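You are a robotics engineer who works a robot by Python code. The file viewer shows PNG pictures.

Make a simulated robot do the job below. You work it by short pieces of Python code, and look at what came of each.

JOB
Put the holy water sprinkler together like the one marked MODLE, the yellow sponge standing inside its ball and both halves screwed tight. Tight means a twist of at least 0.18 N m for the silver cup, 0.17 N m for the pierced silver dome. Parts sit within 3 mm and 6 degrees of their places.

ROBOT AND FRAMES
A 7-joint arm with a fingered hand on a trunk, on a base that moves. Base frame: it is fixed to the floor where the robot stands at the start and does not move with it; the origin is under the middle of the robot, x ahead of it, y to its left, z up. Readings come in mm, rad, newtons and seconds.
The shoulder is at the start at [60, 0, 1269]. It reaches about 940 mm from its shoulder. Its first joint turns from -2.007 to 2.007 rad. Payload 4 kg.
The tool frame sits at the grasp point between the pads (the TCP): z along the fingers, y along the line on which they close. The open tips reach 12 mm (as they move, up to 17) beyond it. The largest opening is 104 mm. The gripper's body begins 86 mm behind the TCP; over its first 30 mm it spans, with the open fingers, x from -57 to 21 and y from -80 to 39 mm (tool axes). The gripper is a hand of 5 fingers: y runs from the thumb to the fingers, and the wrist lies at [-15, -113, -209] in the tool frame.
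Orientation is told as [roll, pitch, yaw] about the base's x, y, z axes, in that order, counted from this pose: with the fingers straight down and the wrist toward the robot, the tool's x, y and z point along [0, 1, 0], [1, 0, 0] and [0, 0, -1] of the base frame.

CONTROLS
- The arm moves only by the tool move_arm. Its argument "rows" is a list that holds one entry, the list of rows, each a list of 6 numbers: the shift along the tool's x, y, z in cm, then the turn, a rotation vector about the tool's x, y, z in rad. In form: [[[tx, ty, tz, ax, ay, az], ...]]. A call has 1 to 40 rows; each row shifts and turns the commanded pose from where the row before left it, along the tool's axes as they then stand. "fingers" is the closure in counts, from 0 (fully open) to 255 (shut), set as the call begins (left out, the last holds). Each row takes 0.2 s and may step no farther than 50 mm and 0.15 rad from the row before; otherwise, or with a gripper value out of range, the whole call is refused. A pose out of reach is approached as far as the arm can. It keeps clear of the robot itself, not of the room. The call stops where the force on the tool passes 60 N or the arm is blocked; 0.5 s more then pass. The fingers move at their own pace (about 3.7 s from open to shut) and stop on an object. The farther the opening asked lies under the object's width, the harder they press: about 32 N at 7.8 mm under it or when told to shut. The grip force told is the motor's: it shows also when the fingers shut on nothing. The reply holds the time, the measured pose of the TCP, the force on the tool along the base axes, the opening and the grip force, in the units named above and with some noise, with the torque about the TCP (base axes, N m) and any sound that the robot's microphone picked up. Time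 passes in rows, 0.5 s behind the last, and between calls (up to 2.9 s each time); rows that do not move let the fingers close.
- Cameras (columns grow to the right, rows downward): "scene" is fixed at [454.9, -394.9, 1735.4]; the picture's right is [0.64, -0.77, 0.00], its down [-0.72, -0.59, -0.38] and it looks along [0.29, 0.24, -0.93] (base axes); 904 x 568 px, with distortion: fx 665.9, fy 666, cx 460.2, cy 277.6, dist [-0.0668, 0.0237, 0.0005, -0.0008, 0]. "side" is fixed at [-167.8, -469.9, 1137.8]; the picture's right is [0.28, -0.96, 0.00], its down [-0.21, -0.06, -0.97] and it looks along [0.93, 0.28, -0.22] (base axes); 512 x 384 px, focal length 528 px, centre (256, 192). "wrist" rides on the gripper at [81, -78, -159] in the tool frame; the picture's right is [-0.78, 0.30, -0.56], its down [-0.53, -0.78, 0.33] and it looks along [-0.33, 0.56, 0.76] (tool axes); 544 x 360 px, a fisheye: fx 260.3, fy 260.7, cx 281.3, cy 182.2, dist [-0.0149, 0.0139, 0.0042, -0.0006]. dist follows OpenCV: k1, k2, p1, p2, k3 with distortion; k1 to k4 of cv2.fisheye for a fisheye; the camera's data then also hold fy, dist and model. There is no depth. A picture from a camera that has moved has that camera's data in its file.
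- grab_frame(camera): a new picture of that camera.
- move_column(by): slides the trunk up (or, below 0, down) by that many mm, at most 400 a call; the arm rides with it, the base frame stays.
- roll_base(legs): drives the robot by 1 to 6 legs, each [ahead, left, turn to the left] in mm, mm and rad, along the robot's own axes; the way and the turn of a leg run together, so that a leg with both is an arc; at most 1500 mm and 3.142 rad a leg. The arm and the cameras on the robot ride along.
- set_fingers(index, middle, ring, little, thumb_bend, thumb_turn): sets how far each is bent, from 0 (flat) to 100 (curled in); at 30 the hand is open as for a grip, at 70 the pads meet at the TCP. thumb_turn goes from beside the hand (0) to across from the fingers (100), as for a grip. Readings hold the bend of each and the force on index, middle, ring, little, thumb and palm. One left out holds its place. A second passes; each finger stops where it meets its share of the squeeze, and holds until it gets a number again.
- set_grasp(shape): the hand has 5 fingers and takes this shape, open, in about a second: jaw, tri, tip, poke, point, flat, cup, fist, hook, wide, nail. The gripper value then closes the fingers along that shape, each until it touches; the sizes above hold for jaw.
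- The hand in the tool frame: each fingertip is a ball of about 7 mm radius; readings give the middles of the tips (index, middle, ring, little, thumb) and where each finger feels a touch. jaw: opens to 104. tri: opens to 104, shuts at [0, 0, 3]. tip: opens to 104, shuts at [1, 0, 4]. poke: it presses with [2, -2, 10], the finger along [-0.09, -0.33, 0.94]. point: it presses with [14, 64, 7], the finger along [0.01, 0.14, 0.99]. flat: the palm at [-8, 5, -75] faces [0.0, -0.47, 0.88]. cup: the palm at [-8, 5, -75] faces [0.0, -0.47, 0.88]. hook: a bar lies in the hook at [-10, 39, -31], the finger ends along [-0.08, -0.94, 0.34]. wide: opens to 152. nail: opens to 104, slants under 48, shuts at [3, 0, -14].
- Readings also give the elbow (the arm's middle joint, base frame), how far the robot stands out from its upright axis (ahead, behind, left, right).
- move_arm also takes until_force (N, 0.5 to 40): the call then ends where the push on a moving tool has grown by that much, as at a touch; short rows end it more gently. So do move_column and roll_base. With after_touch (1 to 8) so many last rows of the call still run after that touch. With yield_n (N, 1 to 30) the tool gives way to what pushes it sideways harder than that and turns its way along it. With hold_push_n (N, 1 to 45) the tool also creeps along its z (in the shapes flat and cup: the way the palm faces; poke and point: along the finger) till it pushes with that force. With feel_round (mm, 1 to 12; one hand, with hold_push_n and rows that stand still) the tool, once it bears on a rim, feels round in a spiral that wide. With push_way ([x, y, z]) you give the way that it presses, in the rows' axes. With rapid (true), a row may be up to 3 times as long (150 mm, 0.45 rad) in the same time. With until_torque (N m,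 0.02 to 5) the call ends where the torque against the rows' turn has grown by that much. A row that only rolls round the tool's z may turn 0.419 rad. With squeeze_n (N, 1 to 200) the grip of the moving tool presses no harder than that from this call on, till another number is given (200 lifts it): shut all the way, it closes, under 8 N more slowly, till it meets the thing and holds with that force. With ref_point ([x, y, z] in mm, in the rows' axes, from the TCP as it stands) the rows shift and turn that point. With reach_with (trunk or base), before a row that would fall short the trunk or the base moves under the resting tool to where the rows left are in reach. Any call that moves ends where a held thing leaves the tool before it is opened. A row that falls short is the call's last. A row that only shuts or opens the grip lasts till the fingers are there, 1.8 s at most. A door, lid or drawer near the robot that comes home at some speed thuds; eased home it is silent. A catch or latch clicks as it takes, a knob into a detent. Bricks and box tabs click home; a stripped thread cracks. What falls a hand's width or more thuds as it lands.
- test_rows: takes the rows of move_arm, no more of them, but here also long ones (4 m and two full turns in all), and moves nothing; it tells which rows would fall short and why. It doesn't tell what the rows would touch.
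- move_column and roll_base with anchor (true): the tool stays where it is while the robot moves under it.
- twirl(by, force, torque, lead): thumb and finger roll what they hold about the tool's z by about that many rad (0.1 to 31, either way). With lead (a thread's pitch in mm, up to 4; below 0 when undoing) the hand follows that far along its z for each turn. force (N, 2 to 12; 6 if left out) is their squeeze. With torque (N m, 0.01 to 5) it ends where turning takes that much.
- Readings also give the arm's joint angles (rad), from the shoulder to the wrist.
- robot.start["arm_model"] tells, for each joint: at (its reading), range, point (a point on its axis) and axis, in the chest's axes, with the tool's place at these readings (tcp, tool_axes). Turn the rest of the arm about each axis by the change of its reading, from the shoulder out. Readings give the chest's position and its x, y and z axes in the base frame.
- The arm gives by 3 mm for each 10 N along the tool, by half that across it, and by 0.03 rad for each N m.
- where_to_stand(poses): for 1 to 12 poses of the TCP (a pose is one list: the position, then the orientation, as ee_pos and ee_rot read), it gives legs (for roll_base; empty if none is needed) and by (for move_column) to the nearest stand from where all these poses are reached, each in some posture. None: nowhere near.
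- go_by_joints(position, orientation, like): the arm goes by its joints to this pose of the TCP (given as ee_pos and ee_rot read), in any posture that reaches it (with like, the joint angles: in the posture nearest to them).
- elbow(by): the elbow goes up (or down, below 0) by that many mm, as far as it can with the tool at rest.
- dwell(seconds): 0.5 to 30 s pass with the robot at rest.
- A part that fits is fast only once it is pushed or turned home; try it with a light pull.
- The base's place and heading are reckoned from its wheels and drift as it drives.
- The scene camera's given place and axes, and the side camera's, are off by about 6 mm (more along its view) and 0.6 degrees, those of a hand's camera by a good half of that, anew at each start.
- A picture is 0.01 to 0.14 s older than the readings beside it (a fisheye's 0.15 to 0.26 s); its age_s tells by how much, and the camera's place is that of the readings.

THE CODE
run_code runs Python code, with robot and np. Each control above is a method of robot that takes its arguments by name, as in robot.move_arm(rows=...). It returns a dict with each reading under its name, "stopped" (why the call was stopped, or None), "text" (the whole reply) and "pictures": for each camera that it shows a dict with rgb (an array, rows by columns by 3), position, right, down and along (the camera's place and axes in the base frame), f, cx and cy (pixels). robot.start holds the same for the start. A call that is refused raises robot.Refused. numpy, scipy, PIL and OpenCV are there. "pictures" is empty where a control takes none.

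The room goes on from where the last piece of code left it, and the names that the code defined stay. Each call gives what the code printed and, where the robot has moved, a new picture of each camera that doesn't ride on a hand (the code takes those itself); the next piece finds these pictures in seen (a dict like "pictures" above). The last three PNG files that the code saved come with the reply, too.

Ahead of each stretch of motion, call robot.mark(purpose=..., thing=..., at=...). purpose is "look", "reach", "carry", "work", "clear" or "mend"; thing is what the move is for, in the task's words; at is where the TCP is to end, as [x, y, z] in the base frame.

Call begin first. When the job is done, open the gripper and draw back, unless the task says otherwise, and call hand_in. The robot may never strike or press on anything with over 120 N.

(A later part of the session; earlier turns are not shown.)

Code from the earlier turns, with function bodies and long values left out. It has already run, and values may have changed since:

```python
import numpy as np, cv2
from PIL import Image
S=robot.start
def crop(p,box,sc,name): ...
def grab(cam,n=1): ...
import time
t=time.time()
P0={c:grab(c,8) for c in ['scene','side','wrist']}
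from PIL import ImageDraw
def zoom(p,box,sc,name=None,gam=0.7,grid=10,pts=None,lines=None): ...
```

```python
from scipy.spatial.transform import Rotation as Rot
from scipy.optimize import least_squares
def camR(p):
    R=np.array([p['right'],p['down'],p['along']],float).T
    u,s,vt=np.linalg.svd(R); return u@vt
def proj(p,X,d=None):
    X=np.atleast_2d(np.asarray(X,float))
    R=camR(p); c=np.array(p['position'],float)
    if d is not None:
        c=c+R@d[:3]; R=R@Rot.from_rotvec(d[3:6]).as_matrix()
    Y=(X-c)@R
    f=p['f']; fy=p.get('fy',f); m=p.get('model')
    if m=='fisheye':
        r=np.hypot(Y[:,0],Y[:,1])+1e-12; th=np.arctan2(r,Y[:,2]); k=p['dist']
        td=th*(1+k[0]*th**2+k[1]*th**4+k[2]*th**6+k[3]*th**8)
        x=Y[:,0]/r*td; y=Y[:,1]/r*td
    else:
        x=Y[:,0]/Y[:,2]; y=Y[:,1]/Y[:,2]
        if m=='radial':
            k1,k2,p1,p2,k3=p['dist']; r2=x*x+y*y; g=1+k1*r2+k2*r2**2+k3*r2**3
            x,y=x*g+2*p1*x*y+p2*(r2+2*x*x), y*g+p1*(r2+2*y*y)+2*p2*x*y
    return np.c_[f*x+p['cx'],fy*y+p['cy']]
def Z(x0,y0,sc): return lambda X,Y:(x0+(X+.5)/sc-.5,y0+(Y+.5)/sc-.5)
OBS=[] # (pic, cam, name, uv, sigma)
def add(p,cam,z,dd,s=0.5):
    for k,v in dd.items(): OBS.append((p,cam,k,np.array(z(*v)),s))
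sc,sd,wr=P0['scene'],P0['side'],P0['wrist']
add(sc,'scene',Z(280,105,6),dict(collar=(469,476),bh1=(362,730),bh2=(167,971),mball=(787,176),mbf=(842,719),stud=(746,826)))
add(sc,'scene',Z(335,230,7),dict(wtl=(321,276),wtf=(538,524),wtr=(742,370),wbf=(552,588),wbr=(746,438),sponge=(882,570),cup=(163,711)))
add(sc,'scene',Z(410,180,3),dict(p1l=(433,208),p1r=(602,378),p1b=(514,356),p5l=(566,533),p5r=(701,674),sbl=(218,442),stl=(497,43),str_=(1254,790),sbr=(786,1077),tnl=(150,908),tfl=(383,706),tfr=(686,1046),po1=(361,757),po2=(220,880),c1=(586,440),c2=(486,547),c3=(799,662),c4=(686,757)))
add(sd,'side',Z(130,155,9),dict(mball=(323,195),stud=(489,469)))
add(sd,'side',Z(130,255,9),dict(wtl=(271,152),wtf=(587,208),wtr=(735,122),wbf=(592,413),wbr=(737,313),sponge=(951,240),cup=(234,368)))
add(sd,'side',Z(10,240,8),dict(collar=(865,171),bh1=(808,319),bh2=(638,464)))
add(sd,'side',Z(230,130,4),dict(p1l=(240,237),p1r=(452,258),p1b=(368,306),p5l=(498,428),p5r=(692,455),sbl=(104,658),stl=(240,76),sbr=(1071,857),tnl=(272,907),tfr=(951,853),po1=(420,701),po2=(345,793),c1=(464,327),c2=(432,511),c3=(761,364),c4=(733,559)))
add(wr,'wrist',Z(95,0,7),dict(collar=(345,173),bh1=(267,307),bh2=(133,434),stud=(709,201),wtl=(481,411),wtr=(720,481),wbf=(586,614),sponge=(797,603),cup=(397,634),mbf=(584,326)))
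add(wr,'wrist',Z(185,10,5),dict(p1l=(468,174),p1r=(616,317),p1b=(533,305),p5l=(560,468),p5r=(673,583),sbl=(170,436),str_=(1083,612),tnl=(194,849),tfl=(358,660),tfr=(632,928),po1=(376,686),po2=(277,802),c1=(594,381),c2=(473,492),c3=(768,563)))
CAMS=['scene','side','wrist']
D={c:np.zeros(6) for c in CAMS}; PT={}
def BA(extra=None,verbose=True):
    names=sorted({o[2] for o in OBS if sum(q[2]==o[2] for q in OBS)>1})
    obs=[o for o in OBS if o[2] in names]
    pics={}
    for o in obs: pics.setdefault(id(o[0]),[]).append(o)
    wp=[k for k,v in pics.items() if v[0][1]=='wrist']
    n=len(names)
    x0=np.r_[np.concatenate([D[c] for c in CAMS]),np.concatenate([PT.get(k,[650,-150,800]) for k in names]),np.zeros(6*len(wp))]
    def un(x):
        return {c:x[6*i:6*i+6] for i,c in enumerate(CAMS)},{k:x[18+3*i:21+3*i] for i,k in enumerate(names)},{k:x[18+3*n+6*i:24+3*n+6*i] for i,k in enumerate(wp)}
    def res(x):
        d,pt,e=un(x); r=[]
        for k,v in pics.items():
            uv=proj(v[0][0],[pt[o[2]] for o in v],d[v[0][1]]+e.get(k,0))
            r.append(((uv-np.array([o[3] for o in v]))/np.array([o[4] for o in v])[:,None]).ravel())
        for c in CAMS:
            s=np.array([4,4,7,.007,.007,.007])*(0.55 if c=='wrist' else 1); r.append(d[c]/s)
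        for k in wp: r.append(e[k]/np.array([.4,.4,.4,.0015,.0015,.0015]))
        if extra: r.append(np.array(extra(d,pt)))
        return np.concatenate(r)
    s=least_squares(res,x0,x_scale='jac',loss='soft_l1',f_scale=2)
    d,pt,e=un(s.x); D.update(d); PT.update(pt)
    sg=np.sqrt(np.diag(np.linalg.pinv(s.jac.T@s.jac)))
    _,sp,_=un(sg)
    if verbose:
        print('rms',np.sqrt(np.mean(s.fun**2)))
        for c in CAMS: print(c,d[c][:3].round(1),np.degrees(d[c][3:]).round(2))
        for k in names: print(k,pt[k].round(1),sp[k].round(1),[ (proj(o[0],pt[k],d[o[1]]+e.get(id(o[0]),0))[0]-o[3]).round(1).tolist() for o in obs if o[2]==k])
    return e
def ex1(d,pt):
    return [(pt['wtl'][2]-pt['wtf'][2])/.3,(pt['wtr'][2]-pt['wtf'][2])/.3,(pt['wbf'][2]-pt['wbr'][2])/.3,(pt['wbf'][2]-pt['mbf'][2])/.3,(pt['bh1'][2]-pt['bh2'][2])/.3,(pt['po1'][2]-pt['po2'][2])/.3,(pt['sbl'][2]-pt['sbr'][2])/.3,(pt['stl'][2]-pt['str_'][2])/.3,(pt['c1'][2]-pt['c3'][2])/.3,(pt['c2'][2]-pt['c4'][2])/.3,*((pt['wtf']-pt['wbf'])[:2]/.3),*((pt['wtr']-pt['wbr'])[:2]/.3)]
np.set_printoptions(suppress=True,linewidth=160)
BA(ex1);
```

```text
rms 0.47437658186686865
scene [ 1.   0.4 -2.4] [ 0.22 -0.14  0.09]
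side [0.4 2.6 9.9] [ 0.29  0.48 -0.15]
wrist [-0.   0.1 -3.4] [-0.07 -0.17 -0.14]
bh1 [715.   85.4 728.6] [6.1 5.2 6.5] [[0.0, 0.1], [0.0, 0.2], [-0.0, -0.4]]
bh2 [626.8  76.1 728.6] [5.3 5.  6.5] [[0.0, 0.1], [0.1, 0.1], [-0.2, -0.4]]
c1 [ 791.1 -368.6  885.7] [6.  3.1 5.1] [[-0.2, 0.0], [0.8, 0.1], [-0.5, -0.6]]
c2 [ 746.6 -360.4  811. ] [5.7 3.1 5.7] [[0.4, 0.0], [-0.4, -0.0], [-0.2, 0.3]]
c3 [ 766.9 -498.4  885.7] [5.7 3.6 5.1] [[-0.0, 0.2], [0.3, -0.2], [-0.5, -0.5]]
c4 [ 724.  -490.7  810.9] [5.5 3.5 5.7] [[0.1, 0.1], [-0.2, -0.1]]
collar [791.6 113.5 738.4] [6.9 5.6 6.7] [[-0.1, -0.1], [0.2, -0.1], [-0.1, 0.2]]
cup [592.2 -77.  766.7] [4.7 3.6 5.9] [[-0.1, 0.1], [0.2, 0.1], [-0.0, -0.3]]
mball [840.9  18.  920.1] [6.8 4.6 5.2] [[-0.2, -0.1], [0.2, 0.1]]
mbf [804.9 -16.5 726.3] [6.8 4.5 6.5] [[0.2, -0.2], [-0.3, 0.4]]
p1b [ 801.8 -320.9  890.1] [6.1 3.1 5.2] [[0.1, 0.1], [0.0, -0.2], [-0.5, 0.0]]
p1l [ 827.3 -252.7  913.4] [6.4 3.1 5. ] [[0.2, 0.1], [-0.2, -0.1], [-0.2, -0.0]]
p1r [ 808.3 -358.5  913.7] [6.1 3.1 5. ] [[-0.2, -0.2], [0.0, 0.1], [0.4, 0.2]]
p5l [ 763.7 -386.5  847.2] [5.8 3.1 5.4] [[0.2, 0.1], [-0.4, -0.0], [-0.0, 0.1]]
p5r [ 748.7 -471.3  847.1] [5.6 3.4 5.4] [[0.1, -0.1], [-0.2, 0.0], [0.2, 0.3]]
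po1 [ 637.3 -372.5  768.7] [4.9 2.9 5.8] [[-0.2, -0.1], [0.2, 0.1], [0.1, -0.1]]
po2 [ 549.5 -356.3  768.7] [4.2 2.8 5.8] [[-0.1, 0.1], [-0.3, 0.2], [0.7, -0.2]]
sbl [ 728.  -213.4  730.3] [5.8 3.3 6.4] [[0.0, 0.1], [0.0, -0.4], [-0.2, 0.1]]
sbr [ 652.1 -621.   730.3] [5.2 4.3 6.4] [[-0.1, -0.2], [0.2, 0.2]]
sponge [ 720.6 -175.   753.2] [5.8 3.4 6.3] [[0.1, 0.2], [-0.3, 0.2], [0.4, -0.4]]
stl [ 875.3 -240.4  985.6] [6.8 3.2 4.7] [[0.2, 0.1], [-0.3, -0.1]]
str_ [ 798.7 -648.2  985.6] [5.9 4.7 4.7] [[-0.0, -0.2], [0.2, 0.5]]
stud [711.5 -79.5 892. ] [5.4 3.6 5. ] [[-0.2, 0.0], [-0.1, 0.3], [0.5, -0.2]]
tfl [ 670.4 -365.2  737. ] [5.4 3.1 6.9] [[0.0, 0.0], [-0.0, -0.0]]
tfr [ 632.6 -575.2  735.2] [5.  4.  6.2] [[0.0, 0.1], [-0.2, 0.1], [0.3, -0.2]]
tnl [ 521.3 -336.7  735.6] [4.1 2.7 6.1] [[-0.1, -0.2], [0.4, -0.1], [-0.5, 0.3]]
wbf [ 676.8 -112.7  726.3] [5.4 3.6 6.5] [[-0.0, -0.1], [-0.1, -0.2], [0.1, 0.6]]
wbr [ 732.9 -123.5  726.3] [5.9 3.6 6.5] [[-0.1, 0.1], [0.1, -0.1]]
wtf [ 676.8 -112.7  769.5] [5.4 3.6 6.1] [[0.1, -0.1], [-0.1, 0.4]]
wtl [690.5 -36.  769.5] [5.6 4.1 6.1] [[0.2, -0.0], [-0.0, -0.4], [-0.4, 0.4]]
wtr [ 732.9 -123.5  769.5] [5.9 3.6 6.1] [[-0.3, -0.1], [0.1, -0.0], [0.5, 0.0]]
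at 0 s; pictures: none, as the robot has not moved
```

```python
zoom(P0['scene'],(160,0,470,270),4,'a.png',grid=20)
zoom(P0['side'],(0,0,340,260),4,'b.png',grid=20)
def ray(p,cam,uv):
    d=D[cam]; R=camR(p); c=np.array(p['position'],float)+R@d[:3]; R=R@Rot.from_rotvec(d[3:]).as_matrix()
    def dirv(a):
        th=np.hypot(*a)+1e-12; return R@np.r_[np.sin(th)*a/th,np.cos(th)]
    a0=(np.array(uv)-[p['cx'],p['cy']])/p['f']*0.9
    s=least_squares(lambda a:proj(p,c+500*dirv(a),d)[0]-uv,a0)
    return c,dirv(s.x)
def onz(p,cam,uv,z):
    c,v=ray(p,cam,uv); return c+v*(z-c[2])/v[2]
def tri(*rs):
    A=sum(np.eye(3)-np.outer(v,v) for c,v in rs); b=sum((np.eye(3)-np.outer(v,v))@c for c,v in rs)
    X=np.linalg.solve(A,b); return X,[round(float(np.linalg.norm(np.cross(X-c,v))),1) for c,v in rs]
X,e=tri(ray(sc,'scene',(425,12)),ray(sd,'side',(151,149)));print(X,e)
print(onz(sc,'scene',(186,168),X[2]),onz(sd,'side',(0,178),X[2]))
print('table',onz(sc,'scene',(446,109.5),726),onz(sc,'scene',(240,253),726),onz(sc,'scene',(485,567),726),onz(sc,'scene',(903,565),726))
print('dome',tri(ray(sc,'scene',(437,375.5)),ray(sd,'side',(235,319.5)),ray(wr,'wrist',(197.5,120))))
```

```text
[1010.57299662  135.89783384  949.84329615] [1.6, 1.6]
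[587.79902503 209.34690637 949.84329615] [598.89479375 222.86352798 949.84329615]
table [1014.19462431  101.17985791  726.        ] [572.63352041 183.10651014 726.        ] [ 455.00549617 -437.68116989  726.        ] [ 831.98755287 -905.73264386  726.        ]
dome (array([ 623.88468879, -207.56755503,  727.43344955]), [1.0, 1.1, 1.9])
at 0 s; pictures: a.png, b.png
```

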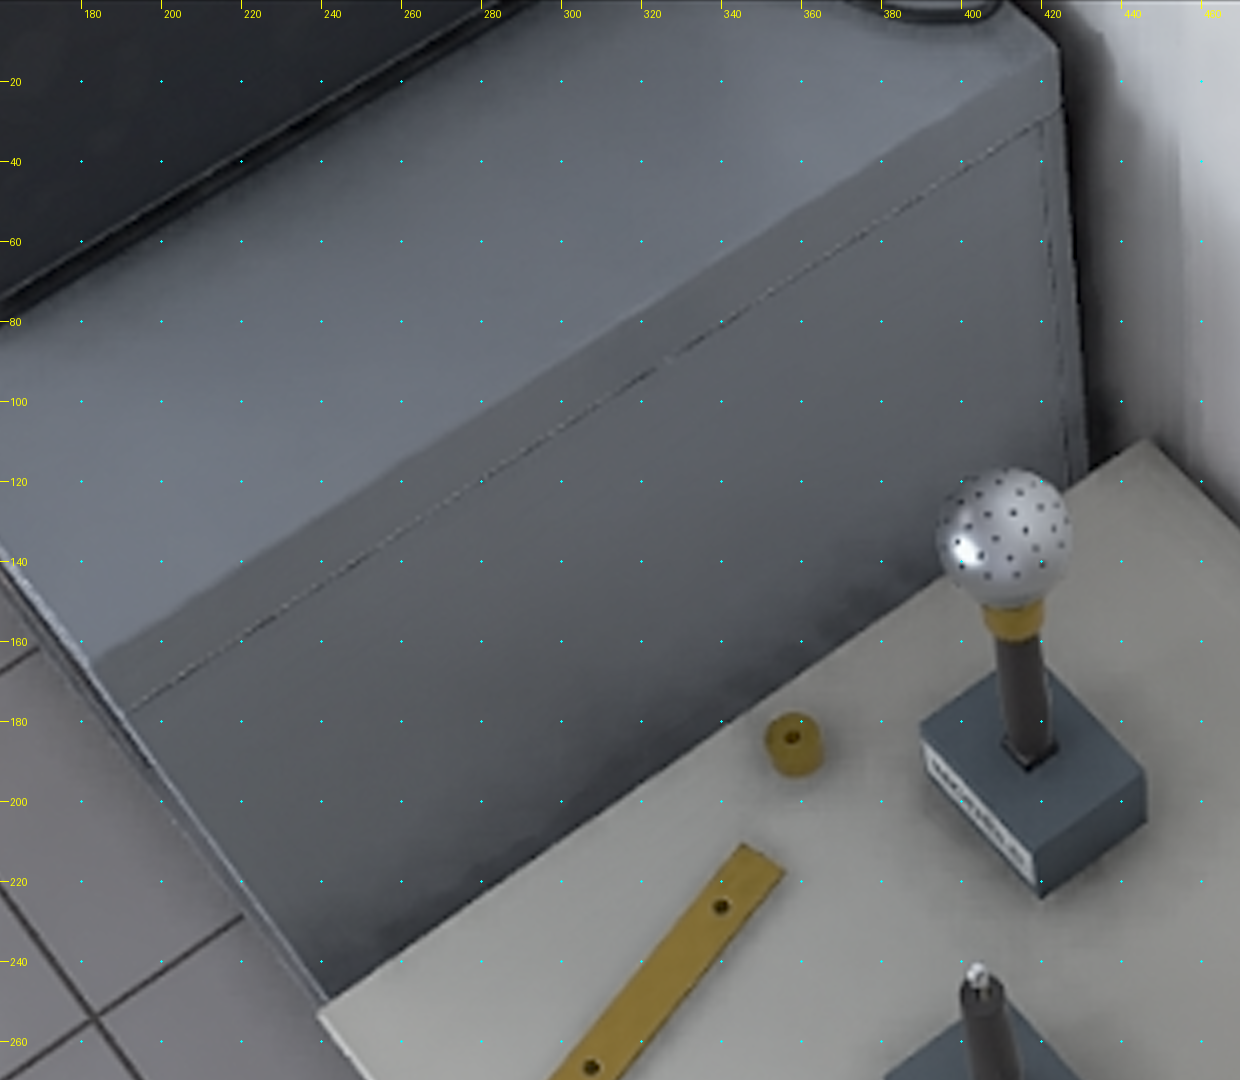

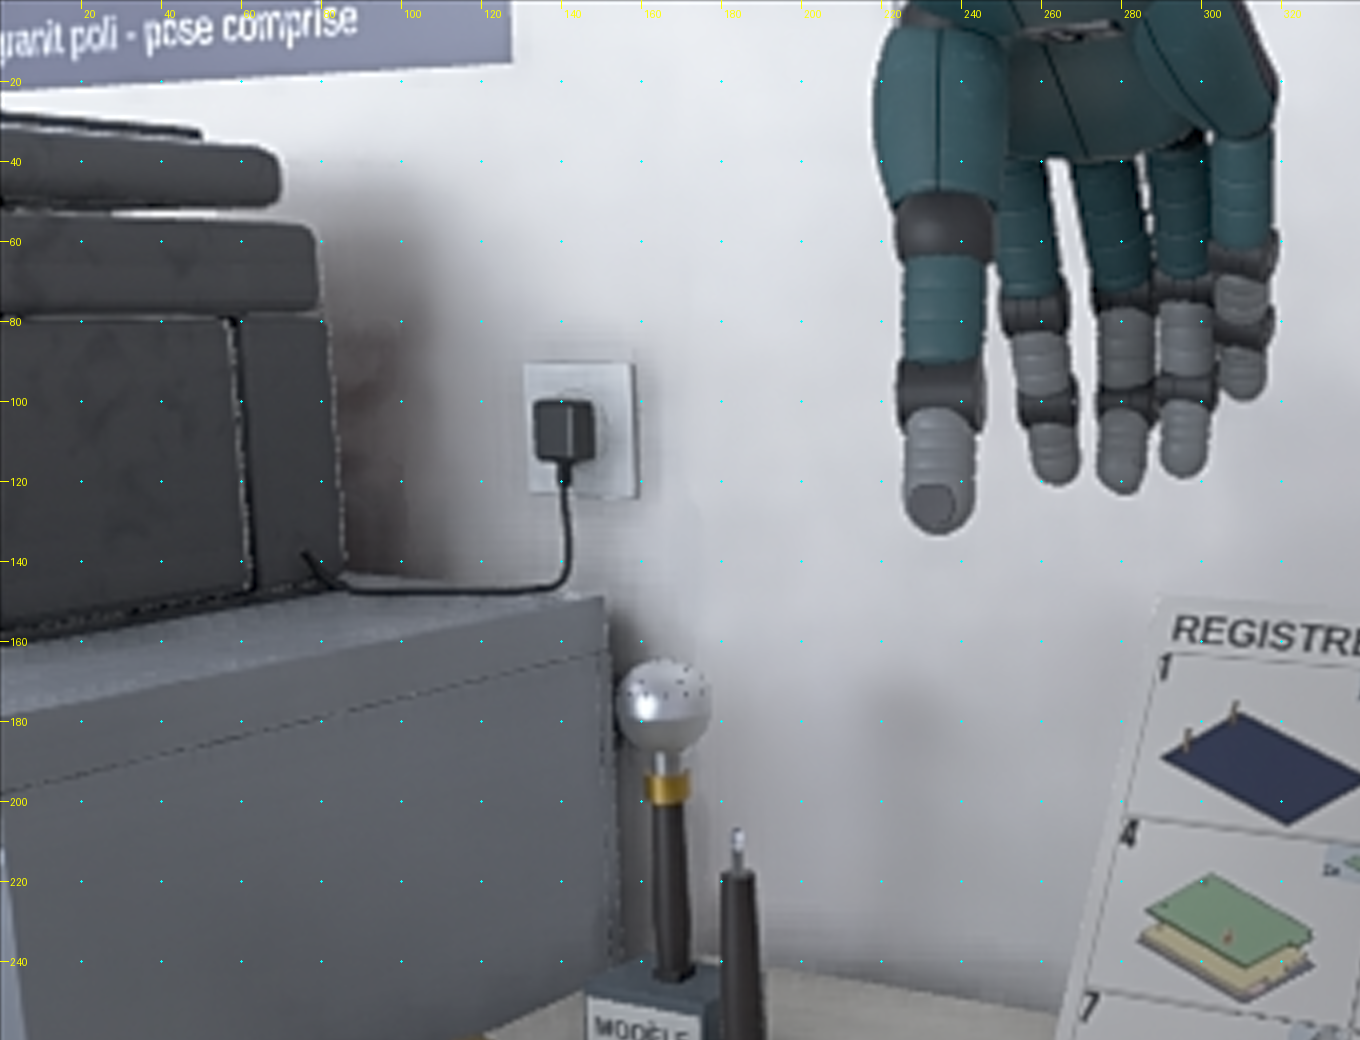

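```python
R0=np.array([[0,1,0],[1,0,0],[0,0,-1]],float).T
def Rof(rpy): return Rot.from_euler('xyz',rpy).as_matrix()@R0
def tips(r): return np.array(r['ee_pos'])+np.array(r['fingertips'])@Rof(r['ee_rot']).T
print(proj(sd,tips(S),D['side']).round(1), proj(sd,tips(S)).round(1))
zoom(sd,(205,70,335,145),9,'a.png',pts=proj(sd,tips(S),D['side']))
zoom(wr,(225,135,375,325),6,'b.png',pts=proj(wr,tips(S),D['wrist']))
poses=[[791,113,738,0,0,0.45],[711,-80,920,0,0,0.45],[711,-80,920,0,0,1.2],[711,-80,920,0,0,-1.4],[592,-77,765,0,0,0.5],[720,-175,745,0,0,0],[624,-207,738,0,0,0.3]]
print(robot.where_to_stand(poses=poses)['text'])
for p in poses: print(robot.where_to_stand(poses=[p])['text'])
```

```text
[[264.6 115.3]
 [281.1 116.6]
 [297.2 113.5]
 [313.1  93.4]
 [234.6 123.9]] [[269.  116.4]
 [285.3 117.7]
 [301.1 114.6]
 [316.6  94.8]
 [239.7 125.9]]
legs: [[150.0, 0.0, 0.0]]
by: -100.0
legs: [[150.0, 0.0, 0.0]]
by: -100.0
legs: [[75.0, 0.0, 0.0]]
by: 0.0
legs: [[150.0, 0.0, 0.0]]
by: 0.0
legs: [[75.0, 0.0, 0.0]]
by: 0.0
legs: []
by: 0.0
legs: [[75.0, 0.0, 0.0]]
by: -100.0
legs: []
by: -200.0
at 0 s; pictures: scene, side, a.png, b.png
```

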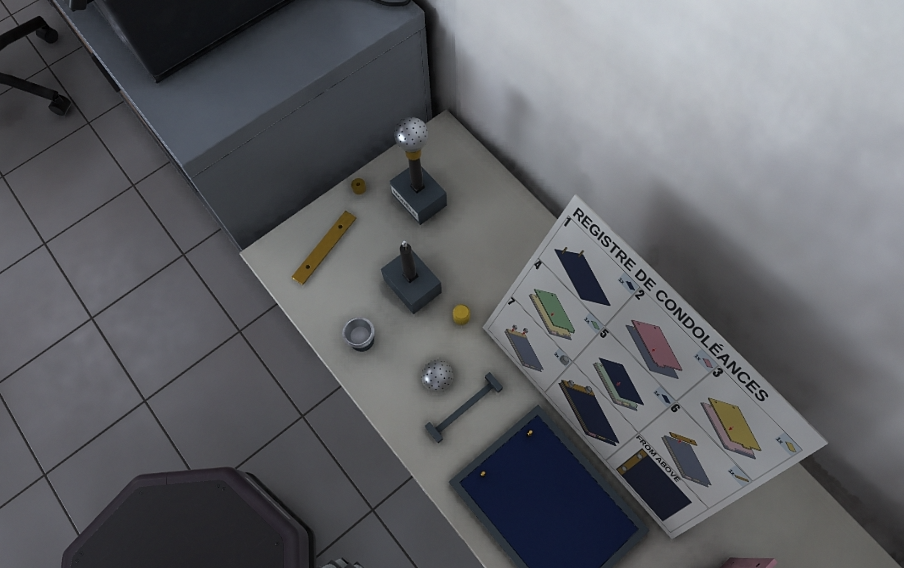

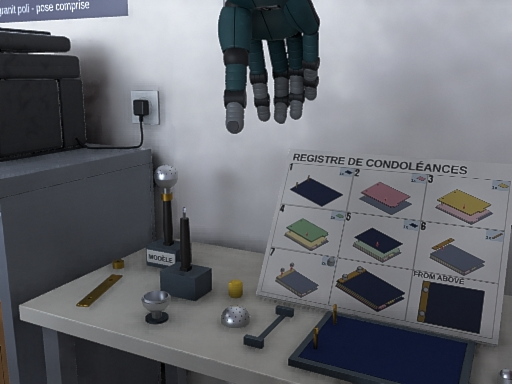

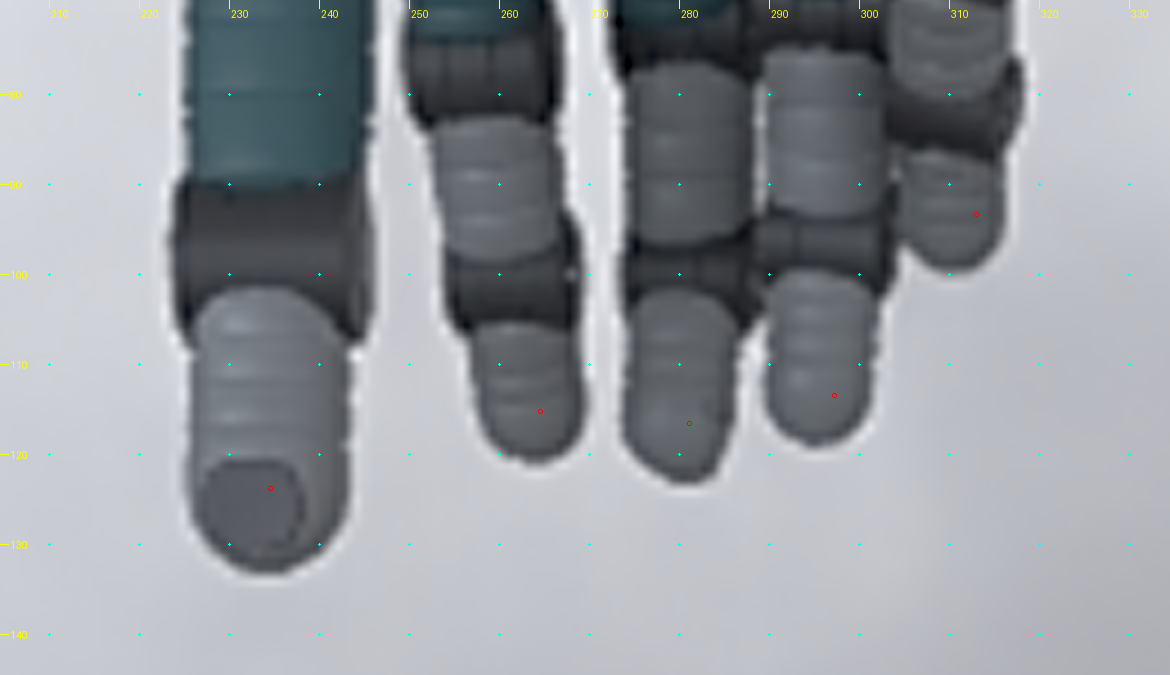

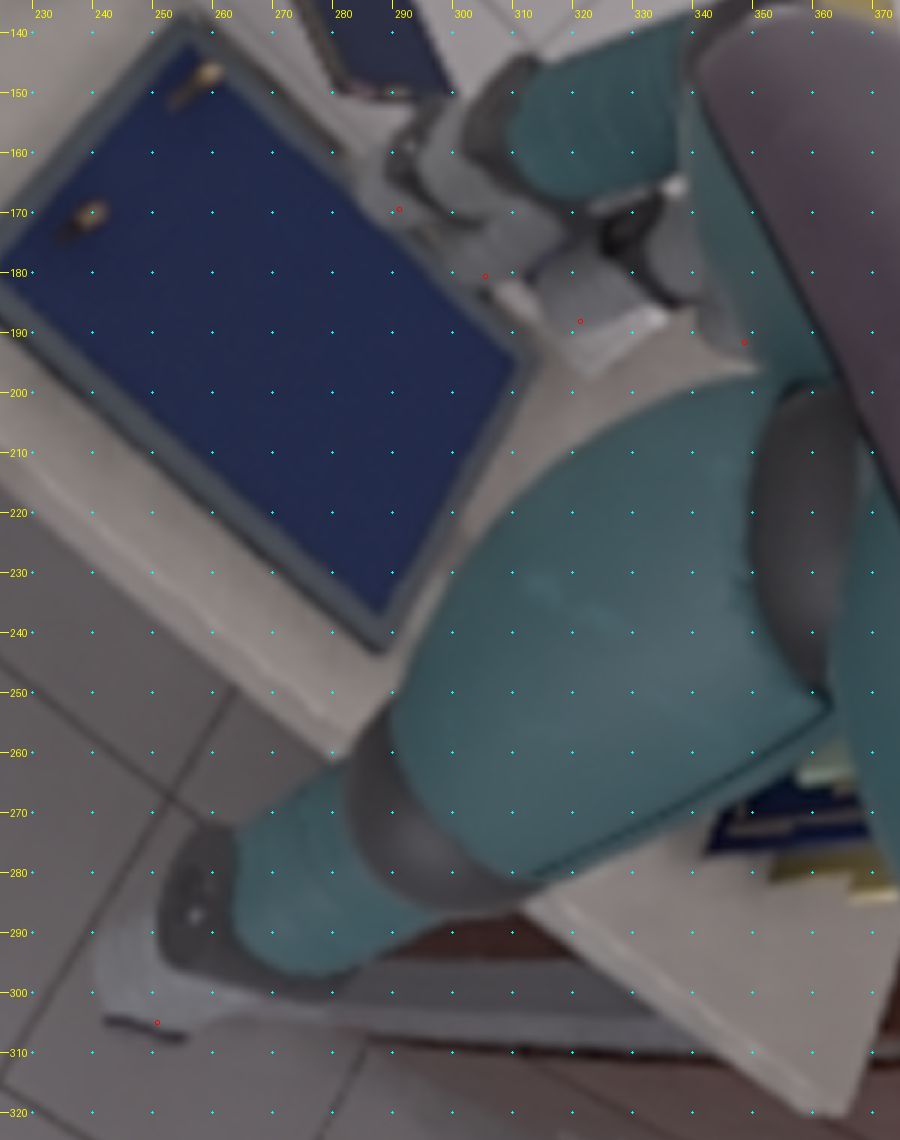

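```python
def mkrows(p0,Ra,poses):
    rows=[];p=np.array(p0,float);R=Ra
    for q,Rq in poses:
        rows.append([*(R.T@(np.array(q)-p)/10),*Rot.from_matrix(R.T@Rq).as_rotvec()]); p=np.array(q,float);R=Rq
    return [[float(v) for v in r] for r in rows]
def Ry(y): return Rof([0,0,y])
cur=S
rows=mkrows(cur['ee_pos'],Rof(cur['ee_rot']),[([600,-80,1090],Ry(.3)),([791,113,1040],Ry(.45)),([791,113,950],Ry(.45)),([791,113,850],Ry(.45)),([791,113,738],Ry(.45))])
print(robot.test_rows(rows=[rows])['text'])
rows=mkrows(cur['ee_pos'],Rof(cur['ee_rot']),[([711,-80,1040],Ry(.3)),([711,-80,1040],Ry(.8)),([711,-80,1040],Ry(1.2)),([711,-80,1040],Ry(0)),([711,-80,1040],Ry(-1)),([711,-80,1040],Ry(-1.5)),([711,-80,1040],Ry(-2))])
print(robot.test_rows(rows=[rows])['text'])
```

```text
would fall short: row 5 (row 5: joint 4 at its end (1 is at the shoulder); short by 25.0 mm and 0.0 rad; the last pose is in reach with the trunk moved by -50.0 mm; with reach_with the robot looks for a place from which the rows are in reach)
fingertips at the last pose, as now bent (base frame): [[841.0, 145.0, 738.0], [850.0, 130.0, 737.0], [857.0, 115.0, 741.0], [862.0, 100.0, 760.0], [739.0, 89.0, 739.0]]
every row is in reach
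fingertips at the last pose, as now bent (base frame): [[692.0, -134.0, 1040.0], [676.0, -128.0, 1039.0], [661.0, -121.0, 1043.0], [648.0, -113.0, 1062.0], [736.0, -25.0, 1041.0]]
at 0 s; pictures: scene, side
```

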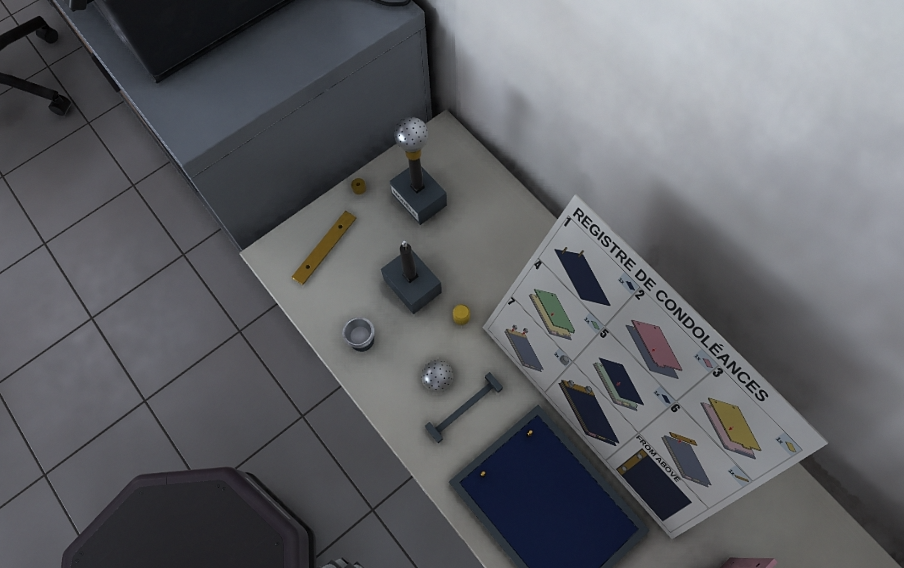

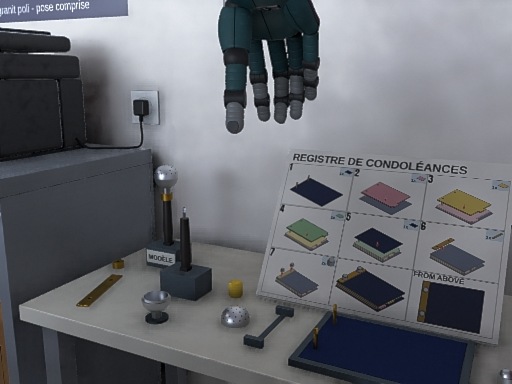

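```python
from scipy.spatial.transform import Slerp
def show(r):
    global cur; cur=r
    for k in ['stopped','time','ee_pos','ee_rot','force','moment','opening','grip_force','finger forces','fingertips','joint angles']:
        print(k,':',r.get(k) if not isinstance(r.get(k),np.ndarray) else r[k].tolist(),end=' | ')
    ex=[k for k in r if k not in S and k!='pictures']
    print({k:r[k] for k in ex}); print()
    return r
def path(wps,v=40,w=0.12,blend=0,start=None):
    # wps: list of (pos,yaw or R); rounded polyline with eased ends
    p0,Ra=start if start else (np.array(cur['ee_pos'],float),Rof(cur['ee_rot']))
    Ps=[p0]+[np.array(a,float) for a,b in wps]; Rs=[Ra]+[Ry(b) if np.isscalar(b) else b for a,b in wps]
    L=[0]
    for i in range(len(wps)):
        L.append(L[-1]+max(np.linalg.norm(Ps[i+1]-Ps[i])/v,Rot.from_matrix(Rs[i].T@Rs[i+1]).magnitude()/w,1e-3))
    T=L[-1]; n=max(1,int(np.ceil(T)))
    while True:
        s=np.minimum(1,np.minimum(np.arange(1,n+1),np.arange(n,0,-1))/2.5)
        if s.sum()>=T: break
        n+=1
    t=np.clip(np.cumsum(s)/s.sum()*T,0,T)
    sl=Slerp(L,Rot.from_matrix(Rs)); PP=np.array(Ps)
    def at(u):
        b=min(blend,u,T-u); us=np.linspace(u-b,u+b,9)
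        return np.array([np.interp(us,L,PP[:,k]).mean() for k in range(3)])
    return mkrows(p0,Ra,[(at(u),sl(u).as_matrix()) for u in t])
def go(wps,v=40,w=0.12,blend=0,still=0,**kw):
    rows=path(wps,v,w,blend)+[[0]*6]*still
    return show(robot.move_arm(rows=[rows],**kw))
robot.mark(purpose='reach',thing='brass collar',at=[791,113,738])
show(robot.set_grasp(shape='tri'))
r=go([([600,-64,1035],0.27)],v=45,fingers=130,still=1)
print(r['text'])
W={}; RW={}
W[1]=grab('wrist',4); RW[1]=cur; SD={1:grab('side',3)}; SC={1:grab('scene',3)}
zoom(W[1],(0,0,544,360),2.5,'a.png',grid=40,pts=proj(W[1],list(PT.values()),D['wrist']))
```

```text
stopped : None | time : 0.9 | ee_pos : [310.6, -331.4, 1093.8] | ee_rot : [0.001, 0.002, 0.0] | force : [0.7, 0.7, 0.0] | moment : [-0.02, -0.01, 0.0] | opening : 102.3 | grip_force : 0.1 | finger forces : [0.0, 0.0, 0.0, 0.0, 0.0, 0.0] | fingertips : [[9.8, 58.6, 2.7], [-8.5, 58.8, 4.0], [-24.6, -8.0, -50.3], [-37.4, -9.6, -55.2], [-0.1, -59.6, 1.5]] | joint angles : [1.799, 0.59, 0.737, 2.016, 0.497, 0.463, -1.628] | {}

stopped : None | time : 4.2 | ee_pos : [600.2, -63.5, 1036.1] | ee_rot : [0.0, 0.002, 0.27] | force : [-0.1, 0.0, 0.0] | moment : [0.0, -0.04, 0.0] | opening : 50.6 | grip_force : 0.0 | finger forces : [0.0, 0.1, 0.1, 0.1, 0.1, 0.0] | fingertips : [[8.1, 31.1, 3.3], [-9.0, 32.8, 3.8], [-25.0, -7.3, -54.9], [-36.5, -7.3, -61.5], [0.1, -33.1, 3.5]] | joint angles : [0.564, 0.792, 0.421, 1.752, 0.552, 0.113, -1.145] | {"joints allow a turn about the tool's z of": [0.524, -2.967]}

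time: 4.2
ee_pos: [600.2, -63.5, 1036.1]
ee_rot: [0.0, 0.002, 0.27]
force: [-0.1, 0.0, 0.0]
moment: [0.0, -0.04, 0.0]
opening: 50.6
grip_force: 0.0
shape: tri
bend: [51.0, 50.0, 95.0, 96.0, 50.0, 100.0]
finger forces: [0.0, 0.1, 0.1, 0.1, 0.1, 0.0]
fingertips: [[8.1, 31.1, 3.3], [-9.0, 32.8, 3.8], [-25.0, -7.3, -54.9], [-36.5, -7.3, -61.5], [0.1, -33.1, 3.5]]
joint angles: [0.564, 0.792, 0.421, 1.752, 0.552, 0.113, -1.145]
elbow: [273.0, -131.7, 1515.2]
joints allow a turn about the tool's z of: [0.524, -2.967]
trunk travel left (down, up): [-849.0, 141.0]
robot x, y, heading: [-0.7, -2.1, 0.001]
stands out: [670.0, 276.0, 276.0, 276.0]
chest position: [2.7, 0.1, 1268.1]
chest axes: [[1.0, 0.0, -0.0017], [0.0, 1.0, 0.0], [0.0017, 0.0, 1.0]]
at 4 s; pictures: scene, side, a.png
```

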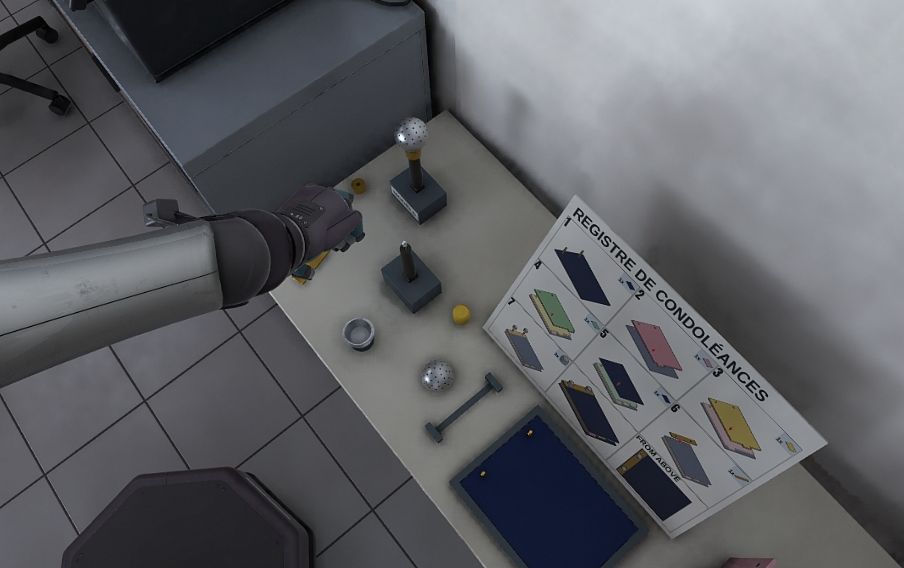

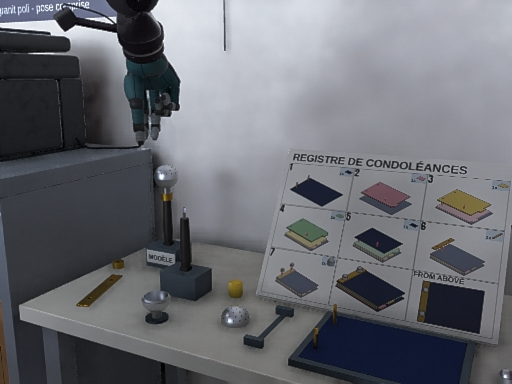

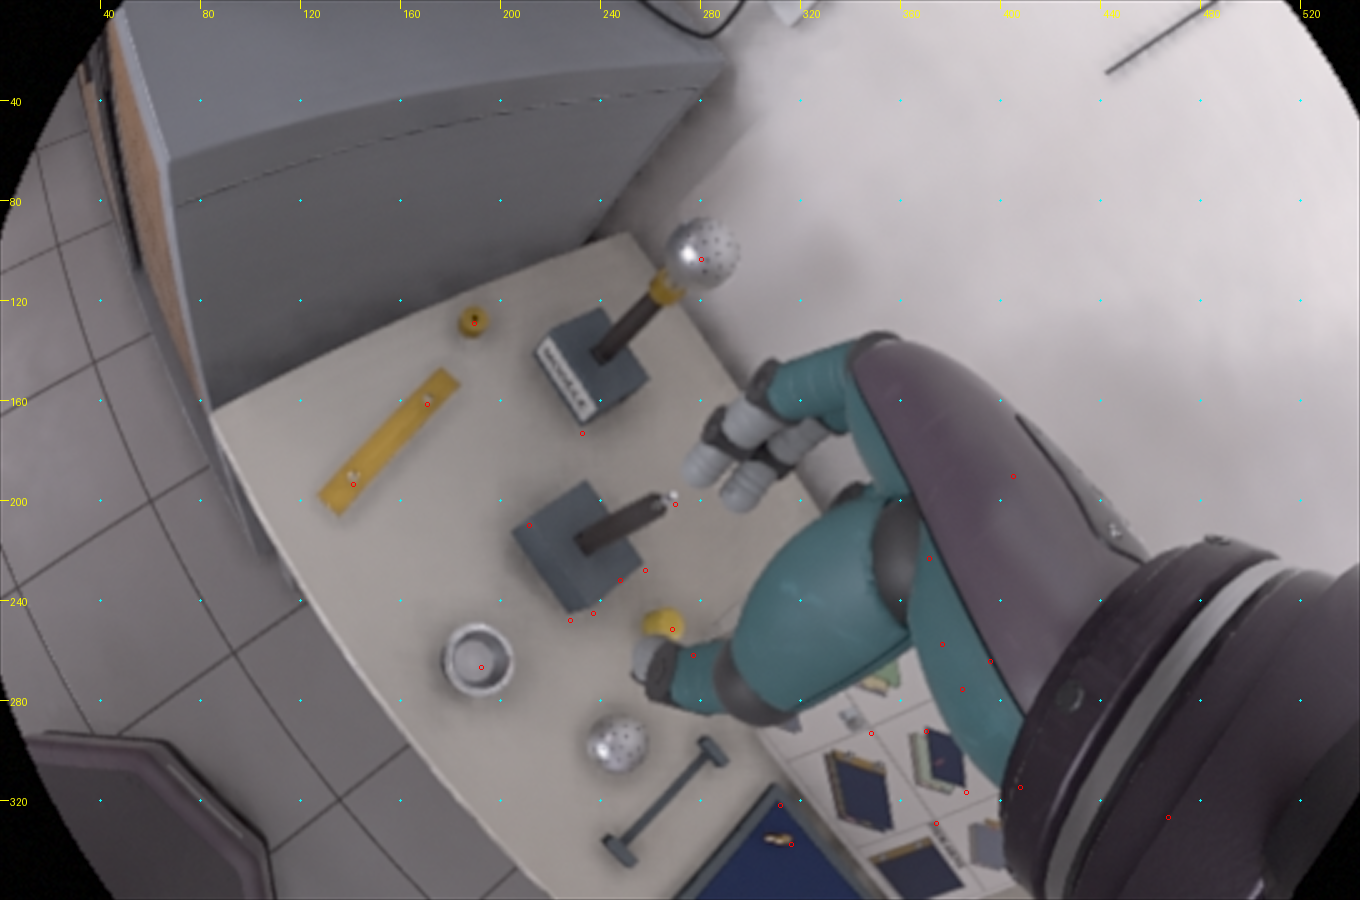

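```python
zoom(W[1],(115,80,305,255),6,'a.png',grid=0)
zoom(W[1],(165,235,405,360),5,'b.png',grid=0)
zoom(SC[1],(120,165,380,320),5,'c.png',grid=0,pts=proj(SC[1],np.r_[tips(cur),[W[1]['position']]],D['scene']))
```

```text
at 4 s; pictures: a.png, b.png, c.png
```

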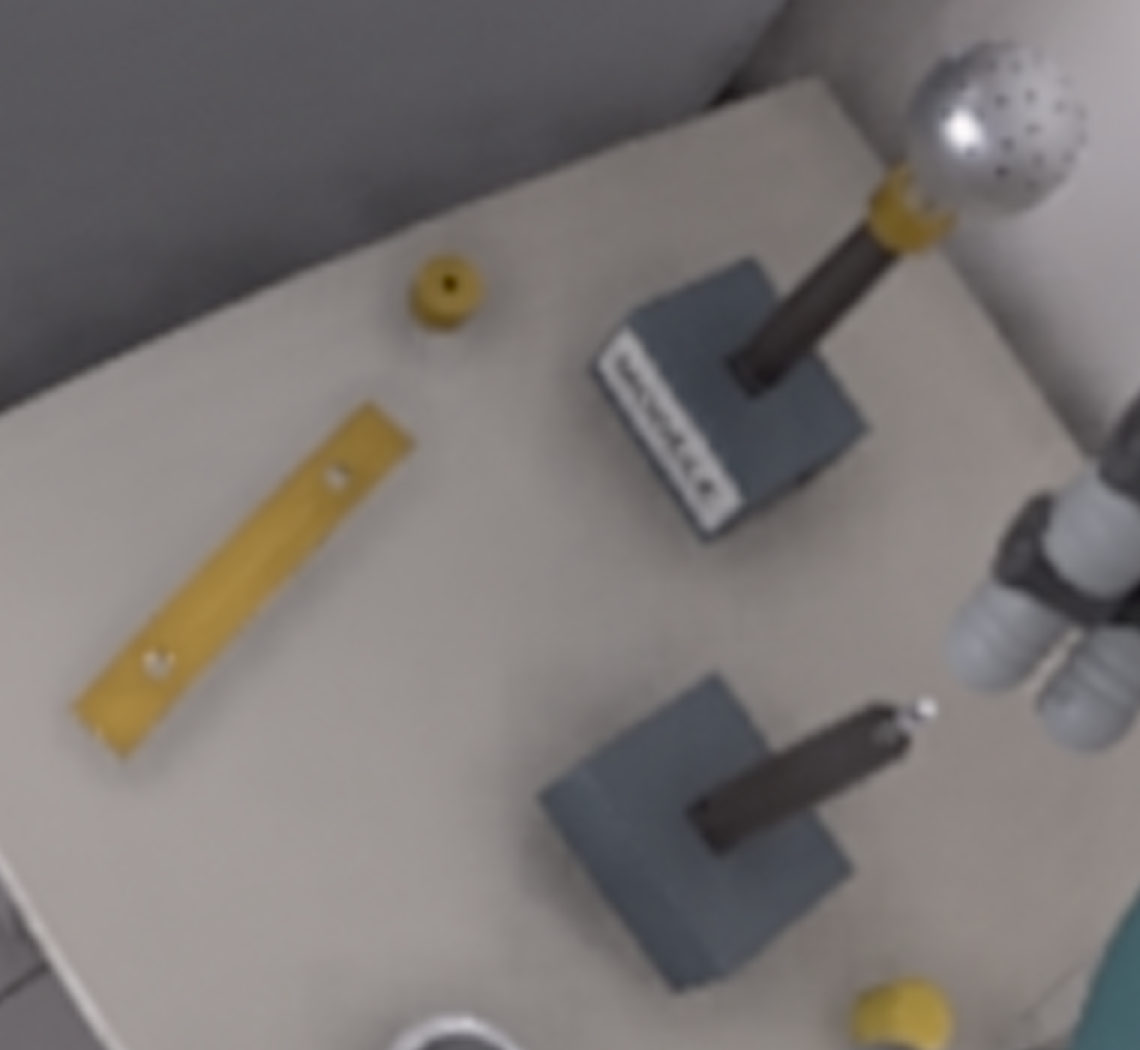

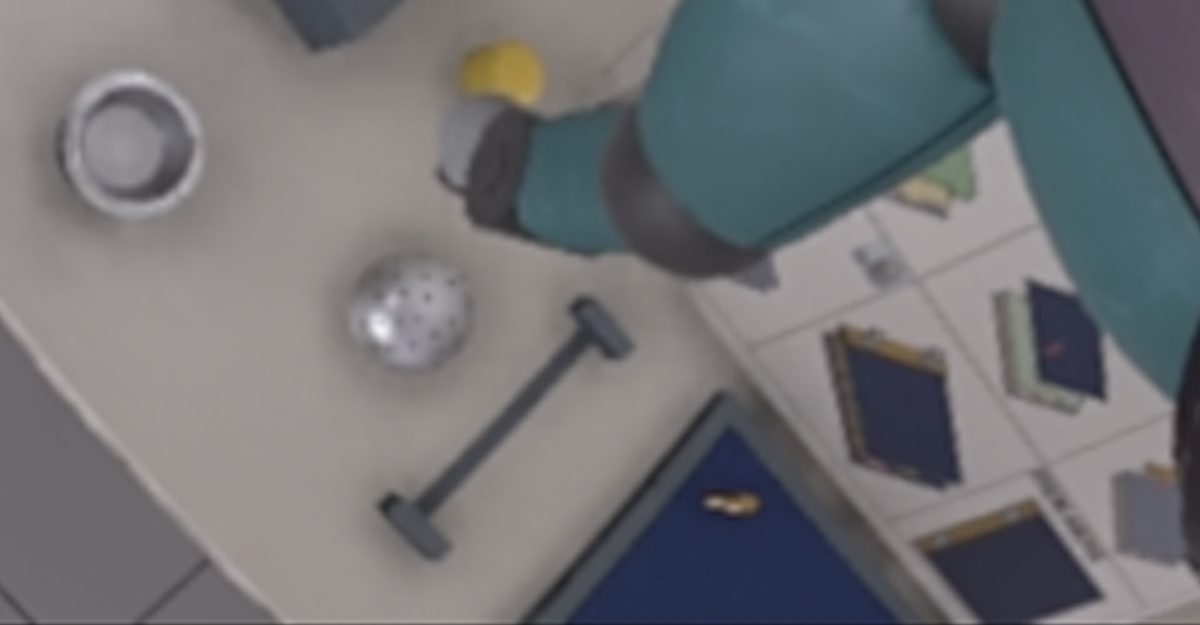

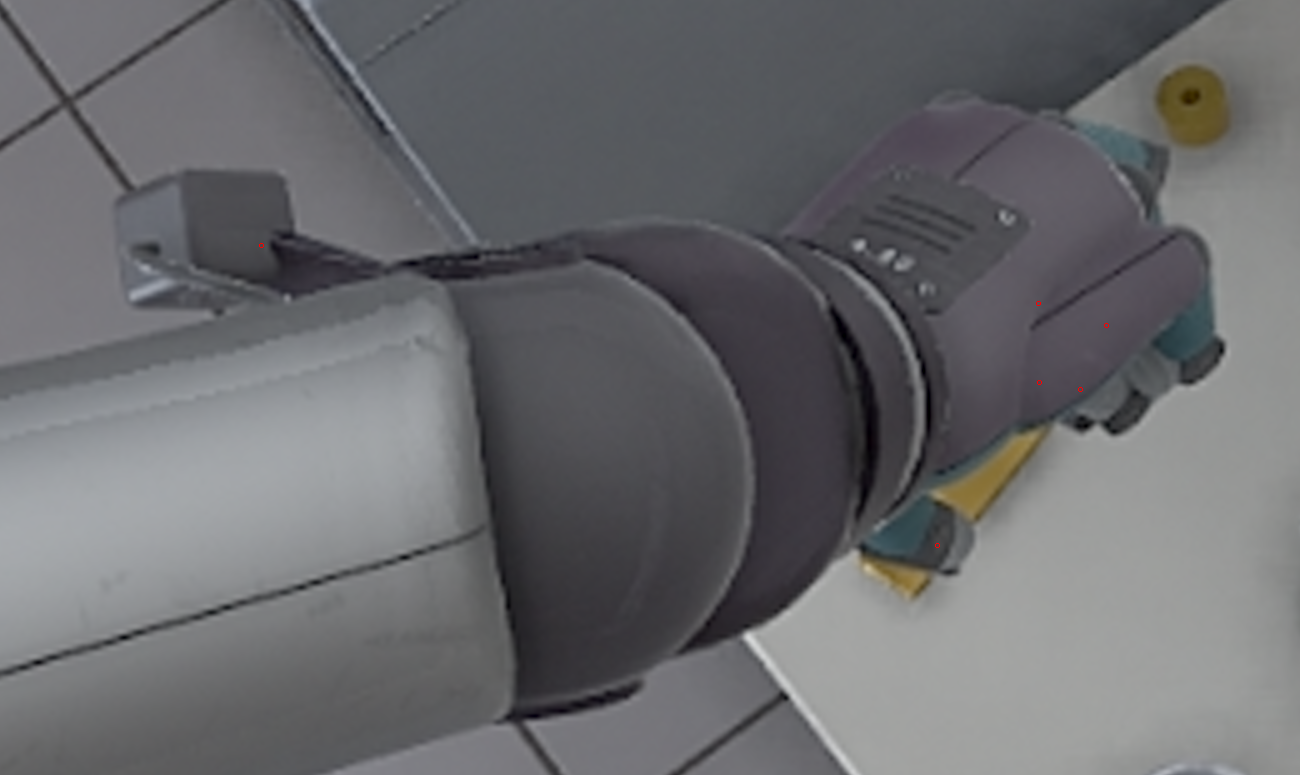

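```python
add(W[1],'wrist',Z(115,80,6),dict(collar=(450,284),bh1=(338,475),bh2=(159,661),mball=(996,128),mbf=(706,544),stud=(925,710),wtr=(856,870),wbf=(678,995),sponge=(917,1016),tcorner=(816,75),mtr=(873,428),mtl=(637,304)))
add(W[1],'wrist',Z(165,235,5),dict(cup=(136,144),c2=(915,282),c4=(1044,463),p5l=(1027,279),p5r=(1106,401),tfl=(729,426),po1=(750,503)))
add(sc,'scene',Z(280,105,6),dict(tcorner=(1000,29),mtr=(998,531),mtl=(660,459)))
add(wr,'wrist',Z(95,0,7),dict(mtl=(493,152)))
KN=[]  # known points: (pic,cam,X,uv,sigma)
T0=tips(S); z=Z(205,70,9)
KN+= [(sd,'side',T0[4],z(268,494),1.0),(sd,'side',T0[0],z(532,410),1.0),(sd,'side',T0[1],z(679,427),1.0),(sd,'side',T0[2],z(818,392),1.0)]
T1=tips(RW[1]); z=Z(115,80,6)
KN+= [(W[1],'wrist',T1[0],z(992,647),1.2),(W[1],'wrist',T1[1],z(1085,707),1.2)]
def ex2(d,pt):
    r=ex1(d,pt)+[(pt['mtr'][2]-pt['wtf'][2])/.3,(pt['mtl'][2]-pt['wtf'][2])/.3,(pt['tcorner'][2]-pt['wbf'][2])/.7]
    for p,c,X,uv,s in KN: r+=list((proj(p,X,d[c])[0]-uv)/s)
    return r
e=BA(ex2); print([ (v[:3].round(1),np.degrees(v[3:]).round(2)) for v in e.values()])
for p,c,X,uv,s in KN: print(c,(proj(p,X,D[c])[0]-uv).round(1))
```

```text
rms 0.5279448886219127
scene [ 1.8  2.8 -9.7] [ 0.35 -0.16  0.15]
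side [0.8 3.  1.6] [ 0.21  0.5  -0.04]
wrist [-0.1  3.5 -6.5] [-0.13 -0.19 -0.15]
bh1 [716.3  88.4 724.8] [2.3 1.7 2.3] [[0.1, 0.2], [0.1, 0.2], [0.0, -0.4], [-0.1, -0.1]]
bh2 [627.3  79.2 724.8] [2.  1.6 2.3] [[0.1, 0.0], [0.2, 0.1], [-0.2, -0.6], [-0.2, 0.1]]
c1 [ 792.6 -370.7  883. ] [2.2 1.5 1.9] [[-0.2, 0.0], [0.8, 0.1], [-0.5, -0.6]]
c2 [ 747.7 -362.3  807.5] [2.1 1.4 1.9] [[0.4, 0.1], [-0.4, -0.0], [-0.2, 0.3], [-0.1, -0.1]]
c3 [ 767.9 -501.8  882.9] [2.2 1.6 1.9] [[-0.1, 0.1], [0.3, -0.2], [-0.5, -0.5]]
c4 [ 724.6 -493.8  807.5] [2.2 1.6 1.9] [[0.1, 0.2], [-0.3, -0.1], [0.1, -0.0]]
collar [793.6 116.6 734.7] [2.7 1.9 2.8] [[-0.0, 0.1], [0.2, -0.1], [-0.1, 0.2], [-0.0, -0.3]]
cup [591.8 -75.9 763.5] [1.8 1.2 1.9] [[-0.1, 0.2], [0.2, 0.1], [0.0, -0.3], [-0.1, -0.1]]
mball [843.1  19.4 918.9] [2.5 1.5 2.1] [[0.1, 0.0], [0.3, -0.3], [-0.4, -0.1]]
mbf [807.1 -14.4 722.2] [2.4 1.6 2.2] [[0.2, -0.1], [-0.4, 0.4], [0.0, -0.0]]
mtl [822.1  62.9 766. ] [2.5 1.8 2. ] [[-0.6, 0.7], [0.2, -0.5], [0.2, -0.2]]
mtr [864.2 -25.7 766. ] [2.6 1.7 2. ] [[-0.0, 0.5], [-0.1, -0.4]]
p1b [ 803.4 -322.5  887.5] [2.3 1.4 2. ] [[0.1, 0.1], [0.0, -0.2], [-0.5, 0.0]]
p1l [ 829.4 -253.7  911.1] [2.3 1.4 2. ] [[0.2, 0.1], [-0.2, -0.1], [-0.2, 0.0]]
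p1r [ 810.  -360.5  911.3] [2.3 1.4 2. ] [[-0.2, -0.2], [0.0, 0.1], [0.4, 0.2]]
p5l [ 764.6 -388.8  844.5] [2.1 1.4 1.9] [[0.2, 0.2], [-0.3, -0.2], [0.1, 0.1], [-0.2, -0.2]]
p5r [ 749.5 -474.3  844.2] [2.2 1.6 1.9] [[0.0, -0.0], [-0.2, -0.0], [0.3, 0.4], [-0.1, -0.1]]
po1 [ 637.2 -374.2  764.8] [2.  1.3 1.8] [[-0.3, -0.1], [0.0, 0.2], [0.0, -0.1], [0.7, 0.1]]
po2 [ 548.7 -357.9  764.8] [1.8 1.2 1.8] [[-0.0, 0.0], [-0.3, 0.4], [0.7, -0.2]]
sbl [ 729.3 -213.5  725.9] [2.2 1.4 2.1] [[0.1, 0.1], [0.0, -0.3], [-0.2, 0.0]]
sbr [ 652.  -625.3  725.9] [2.3 2.  2.1] [[-0.1, -0.2], [0.2, 0.2]]
sponge [ 721.4 -174.8  749.3] [2.1 1.3 2.2] [[-0.0, 0.4], [-0.4, 0.3], [0.3, -0.4], [0.3, -0.2]]
stl [ 877.9 -241.3  983.9] [2.4 1.5 2.1] [[0.2, 0.1], [-0.4, -0.1]]
str_ [ 799.7 -653.3  983.9] [2.5 2.1 2.1] [[-0.1, -0.2], [0.2, 0.6]]
stud [712.4 -78.3 889.6] [1.9 1.2 1.8] [[-0.2, 0.1], [-0.2, 0.4], [0.4, -0.2], [0.2, -0.0]]
tcorner [1019.3  105.4  722. ] [3.3 2.3 2.3] [[0.8, 0.3], [-0.5, -0.2]]
tfl [ 670.9 -366.9  732. ] [2.1 1.5 2.6] [[-0.0, 0.0], [-0.2, 0.1], [0.2, -0.1]]
tfr [ 632.3 -579.   730.9] [2.2 1.8 2.2] [[0.1, 0.1], [-0.2, 0.1], [0.3, -0.2]]
tnl [ 520.1 -338.   731.7] [1.8 1.2 1.9] [[-0.1, -0.2], [0.4, -0.1], [-0.4, 0.2]]
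wbf [ 677.4 -111.9  722.2] [2.  1.3 2.2] [[0.1, 0.1], [-0.0, -0.1], [0.2, 0.6], [-0.3, -0.4]]
wbr [ 734.3 -122.6  722.2] [2.1 1.3 2.2] [[-0.1, 0.1], [0.1, -0.1]]
wtf [ 677.4 -111.9  766. ] [2.  1.3 2. ] [[0.1, -0.1], [-0.0, 0.5]]
wtl [691.4 -34.2 766. ] [2.1 1.5 2. ] [[0.2, -0.0], [-0.1, -0.4], [-0.4, 0.3]]
wtr [ 734.3 -122.6  765.9] [2.1 1.3 2. ] [[-0.3, -0.2], [-0.0, -0.1], [0.4, -0.1], [0.1, 0.2]]
[(array([ 0. , -0.1, -0.1]), array([ 0.05, -0.02,  0.05])), (array([-0. ,  0.1,  0. ]), array([-0.05,  0.  , -0.08]))]
side [-0.2 -0.4]
side [0.1 0.2]
side [ 0.  -0.4]
side [0.4 0.4]
wrist [-0.3  0.9]
wrist [0.1 0.1]
at 4 s; pictures: none, as the robot has not moved
```

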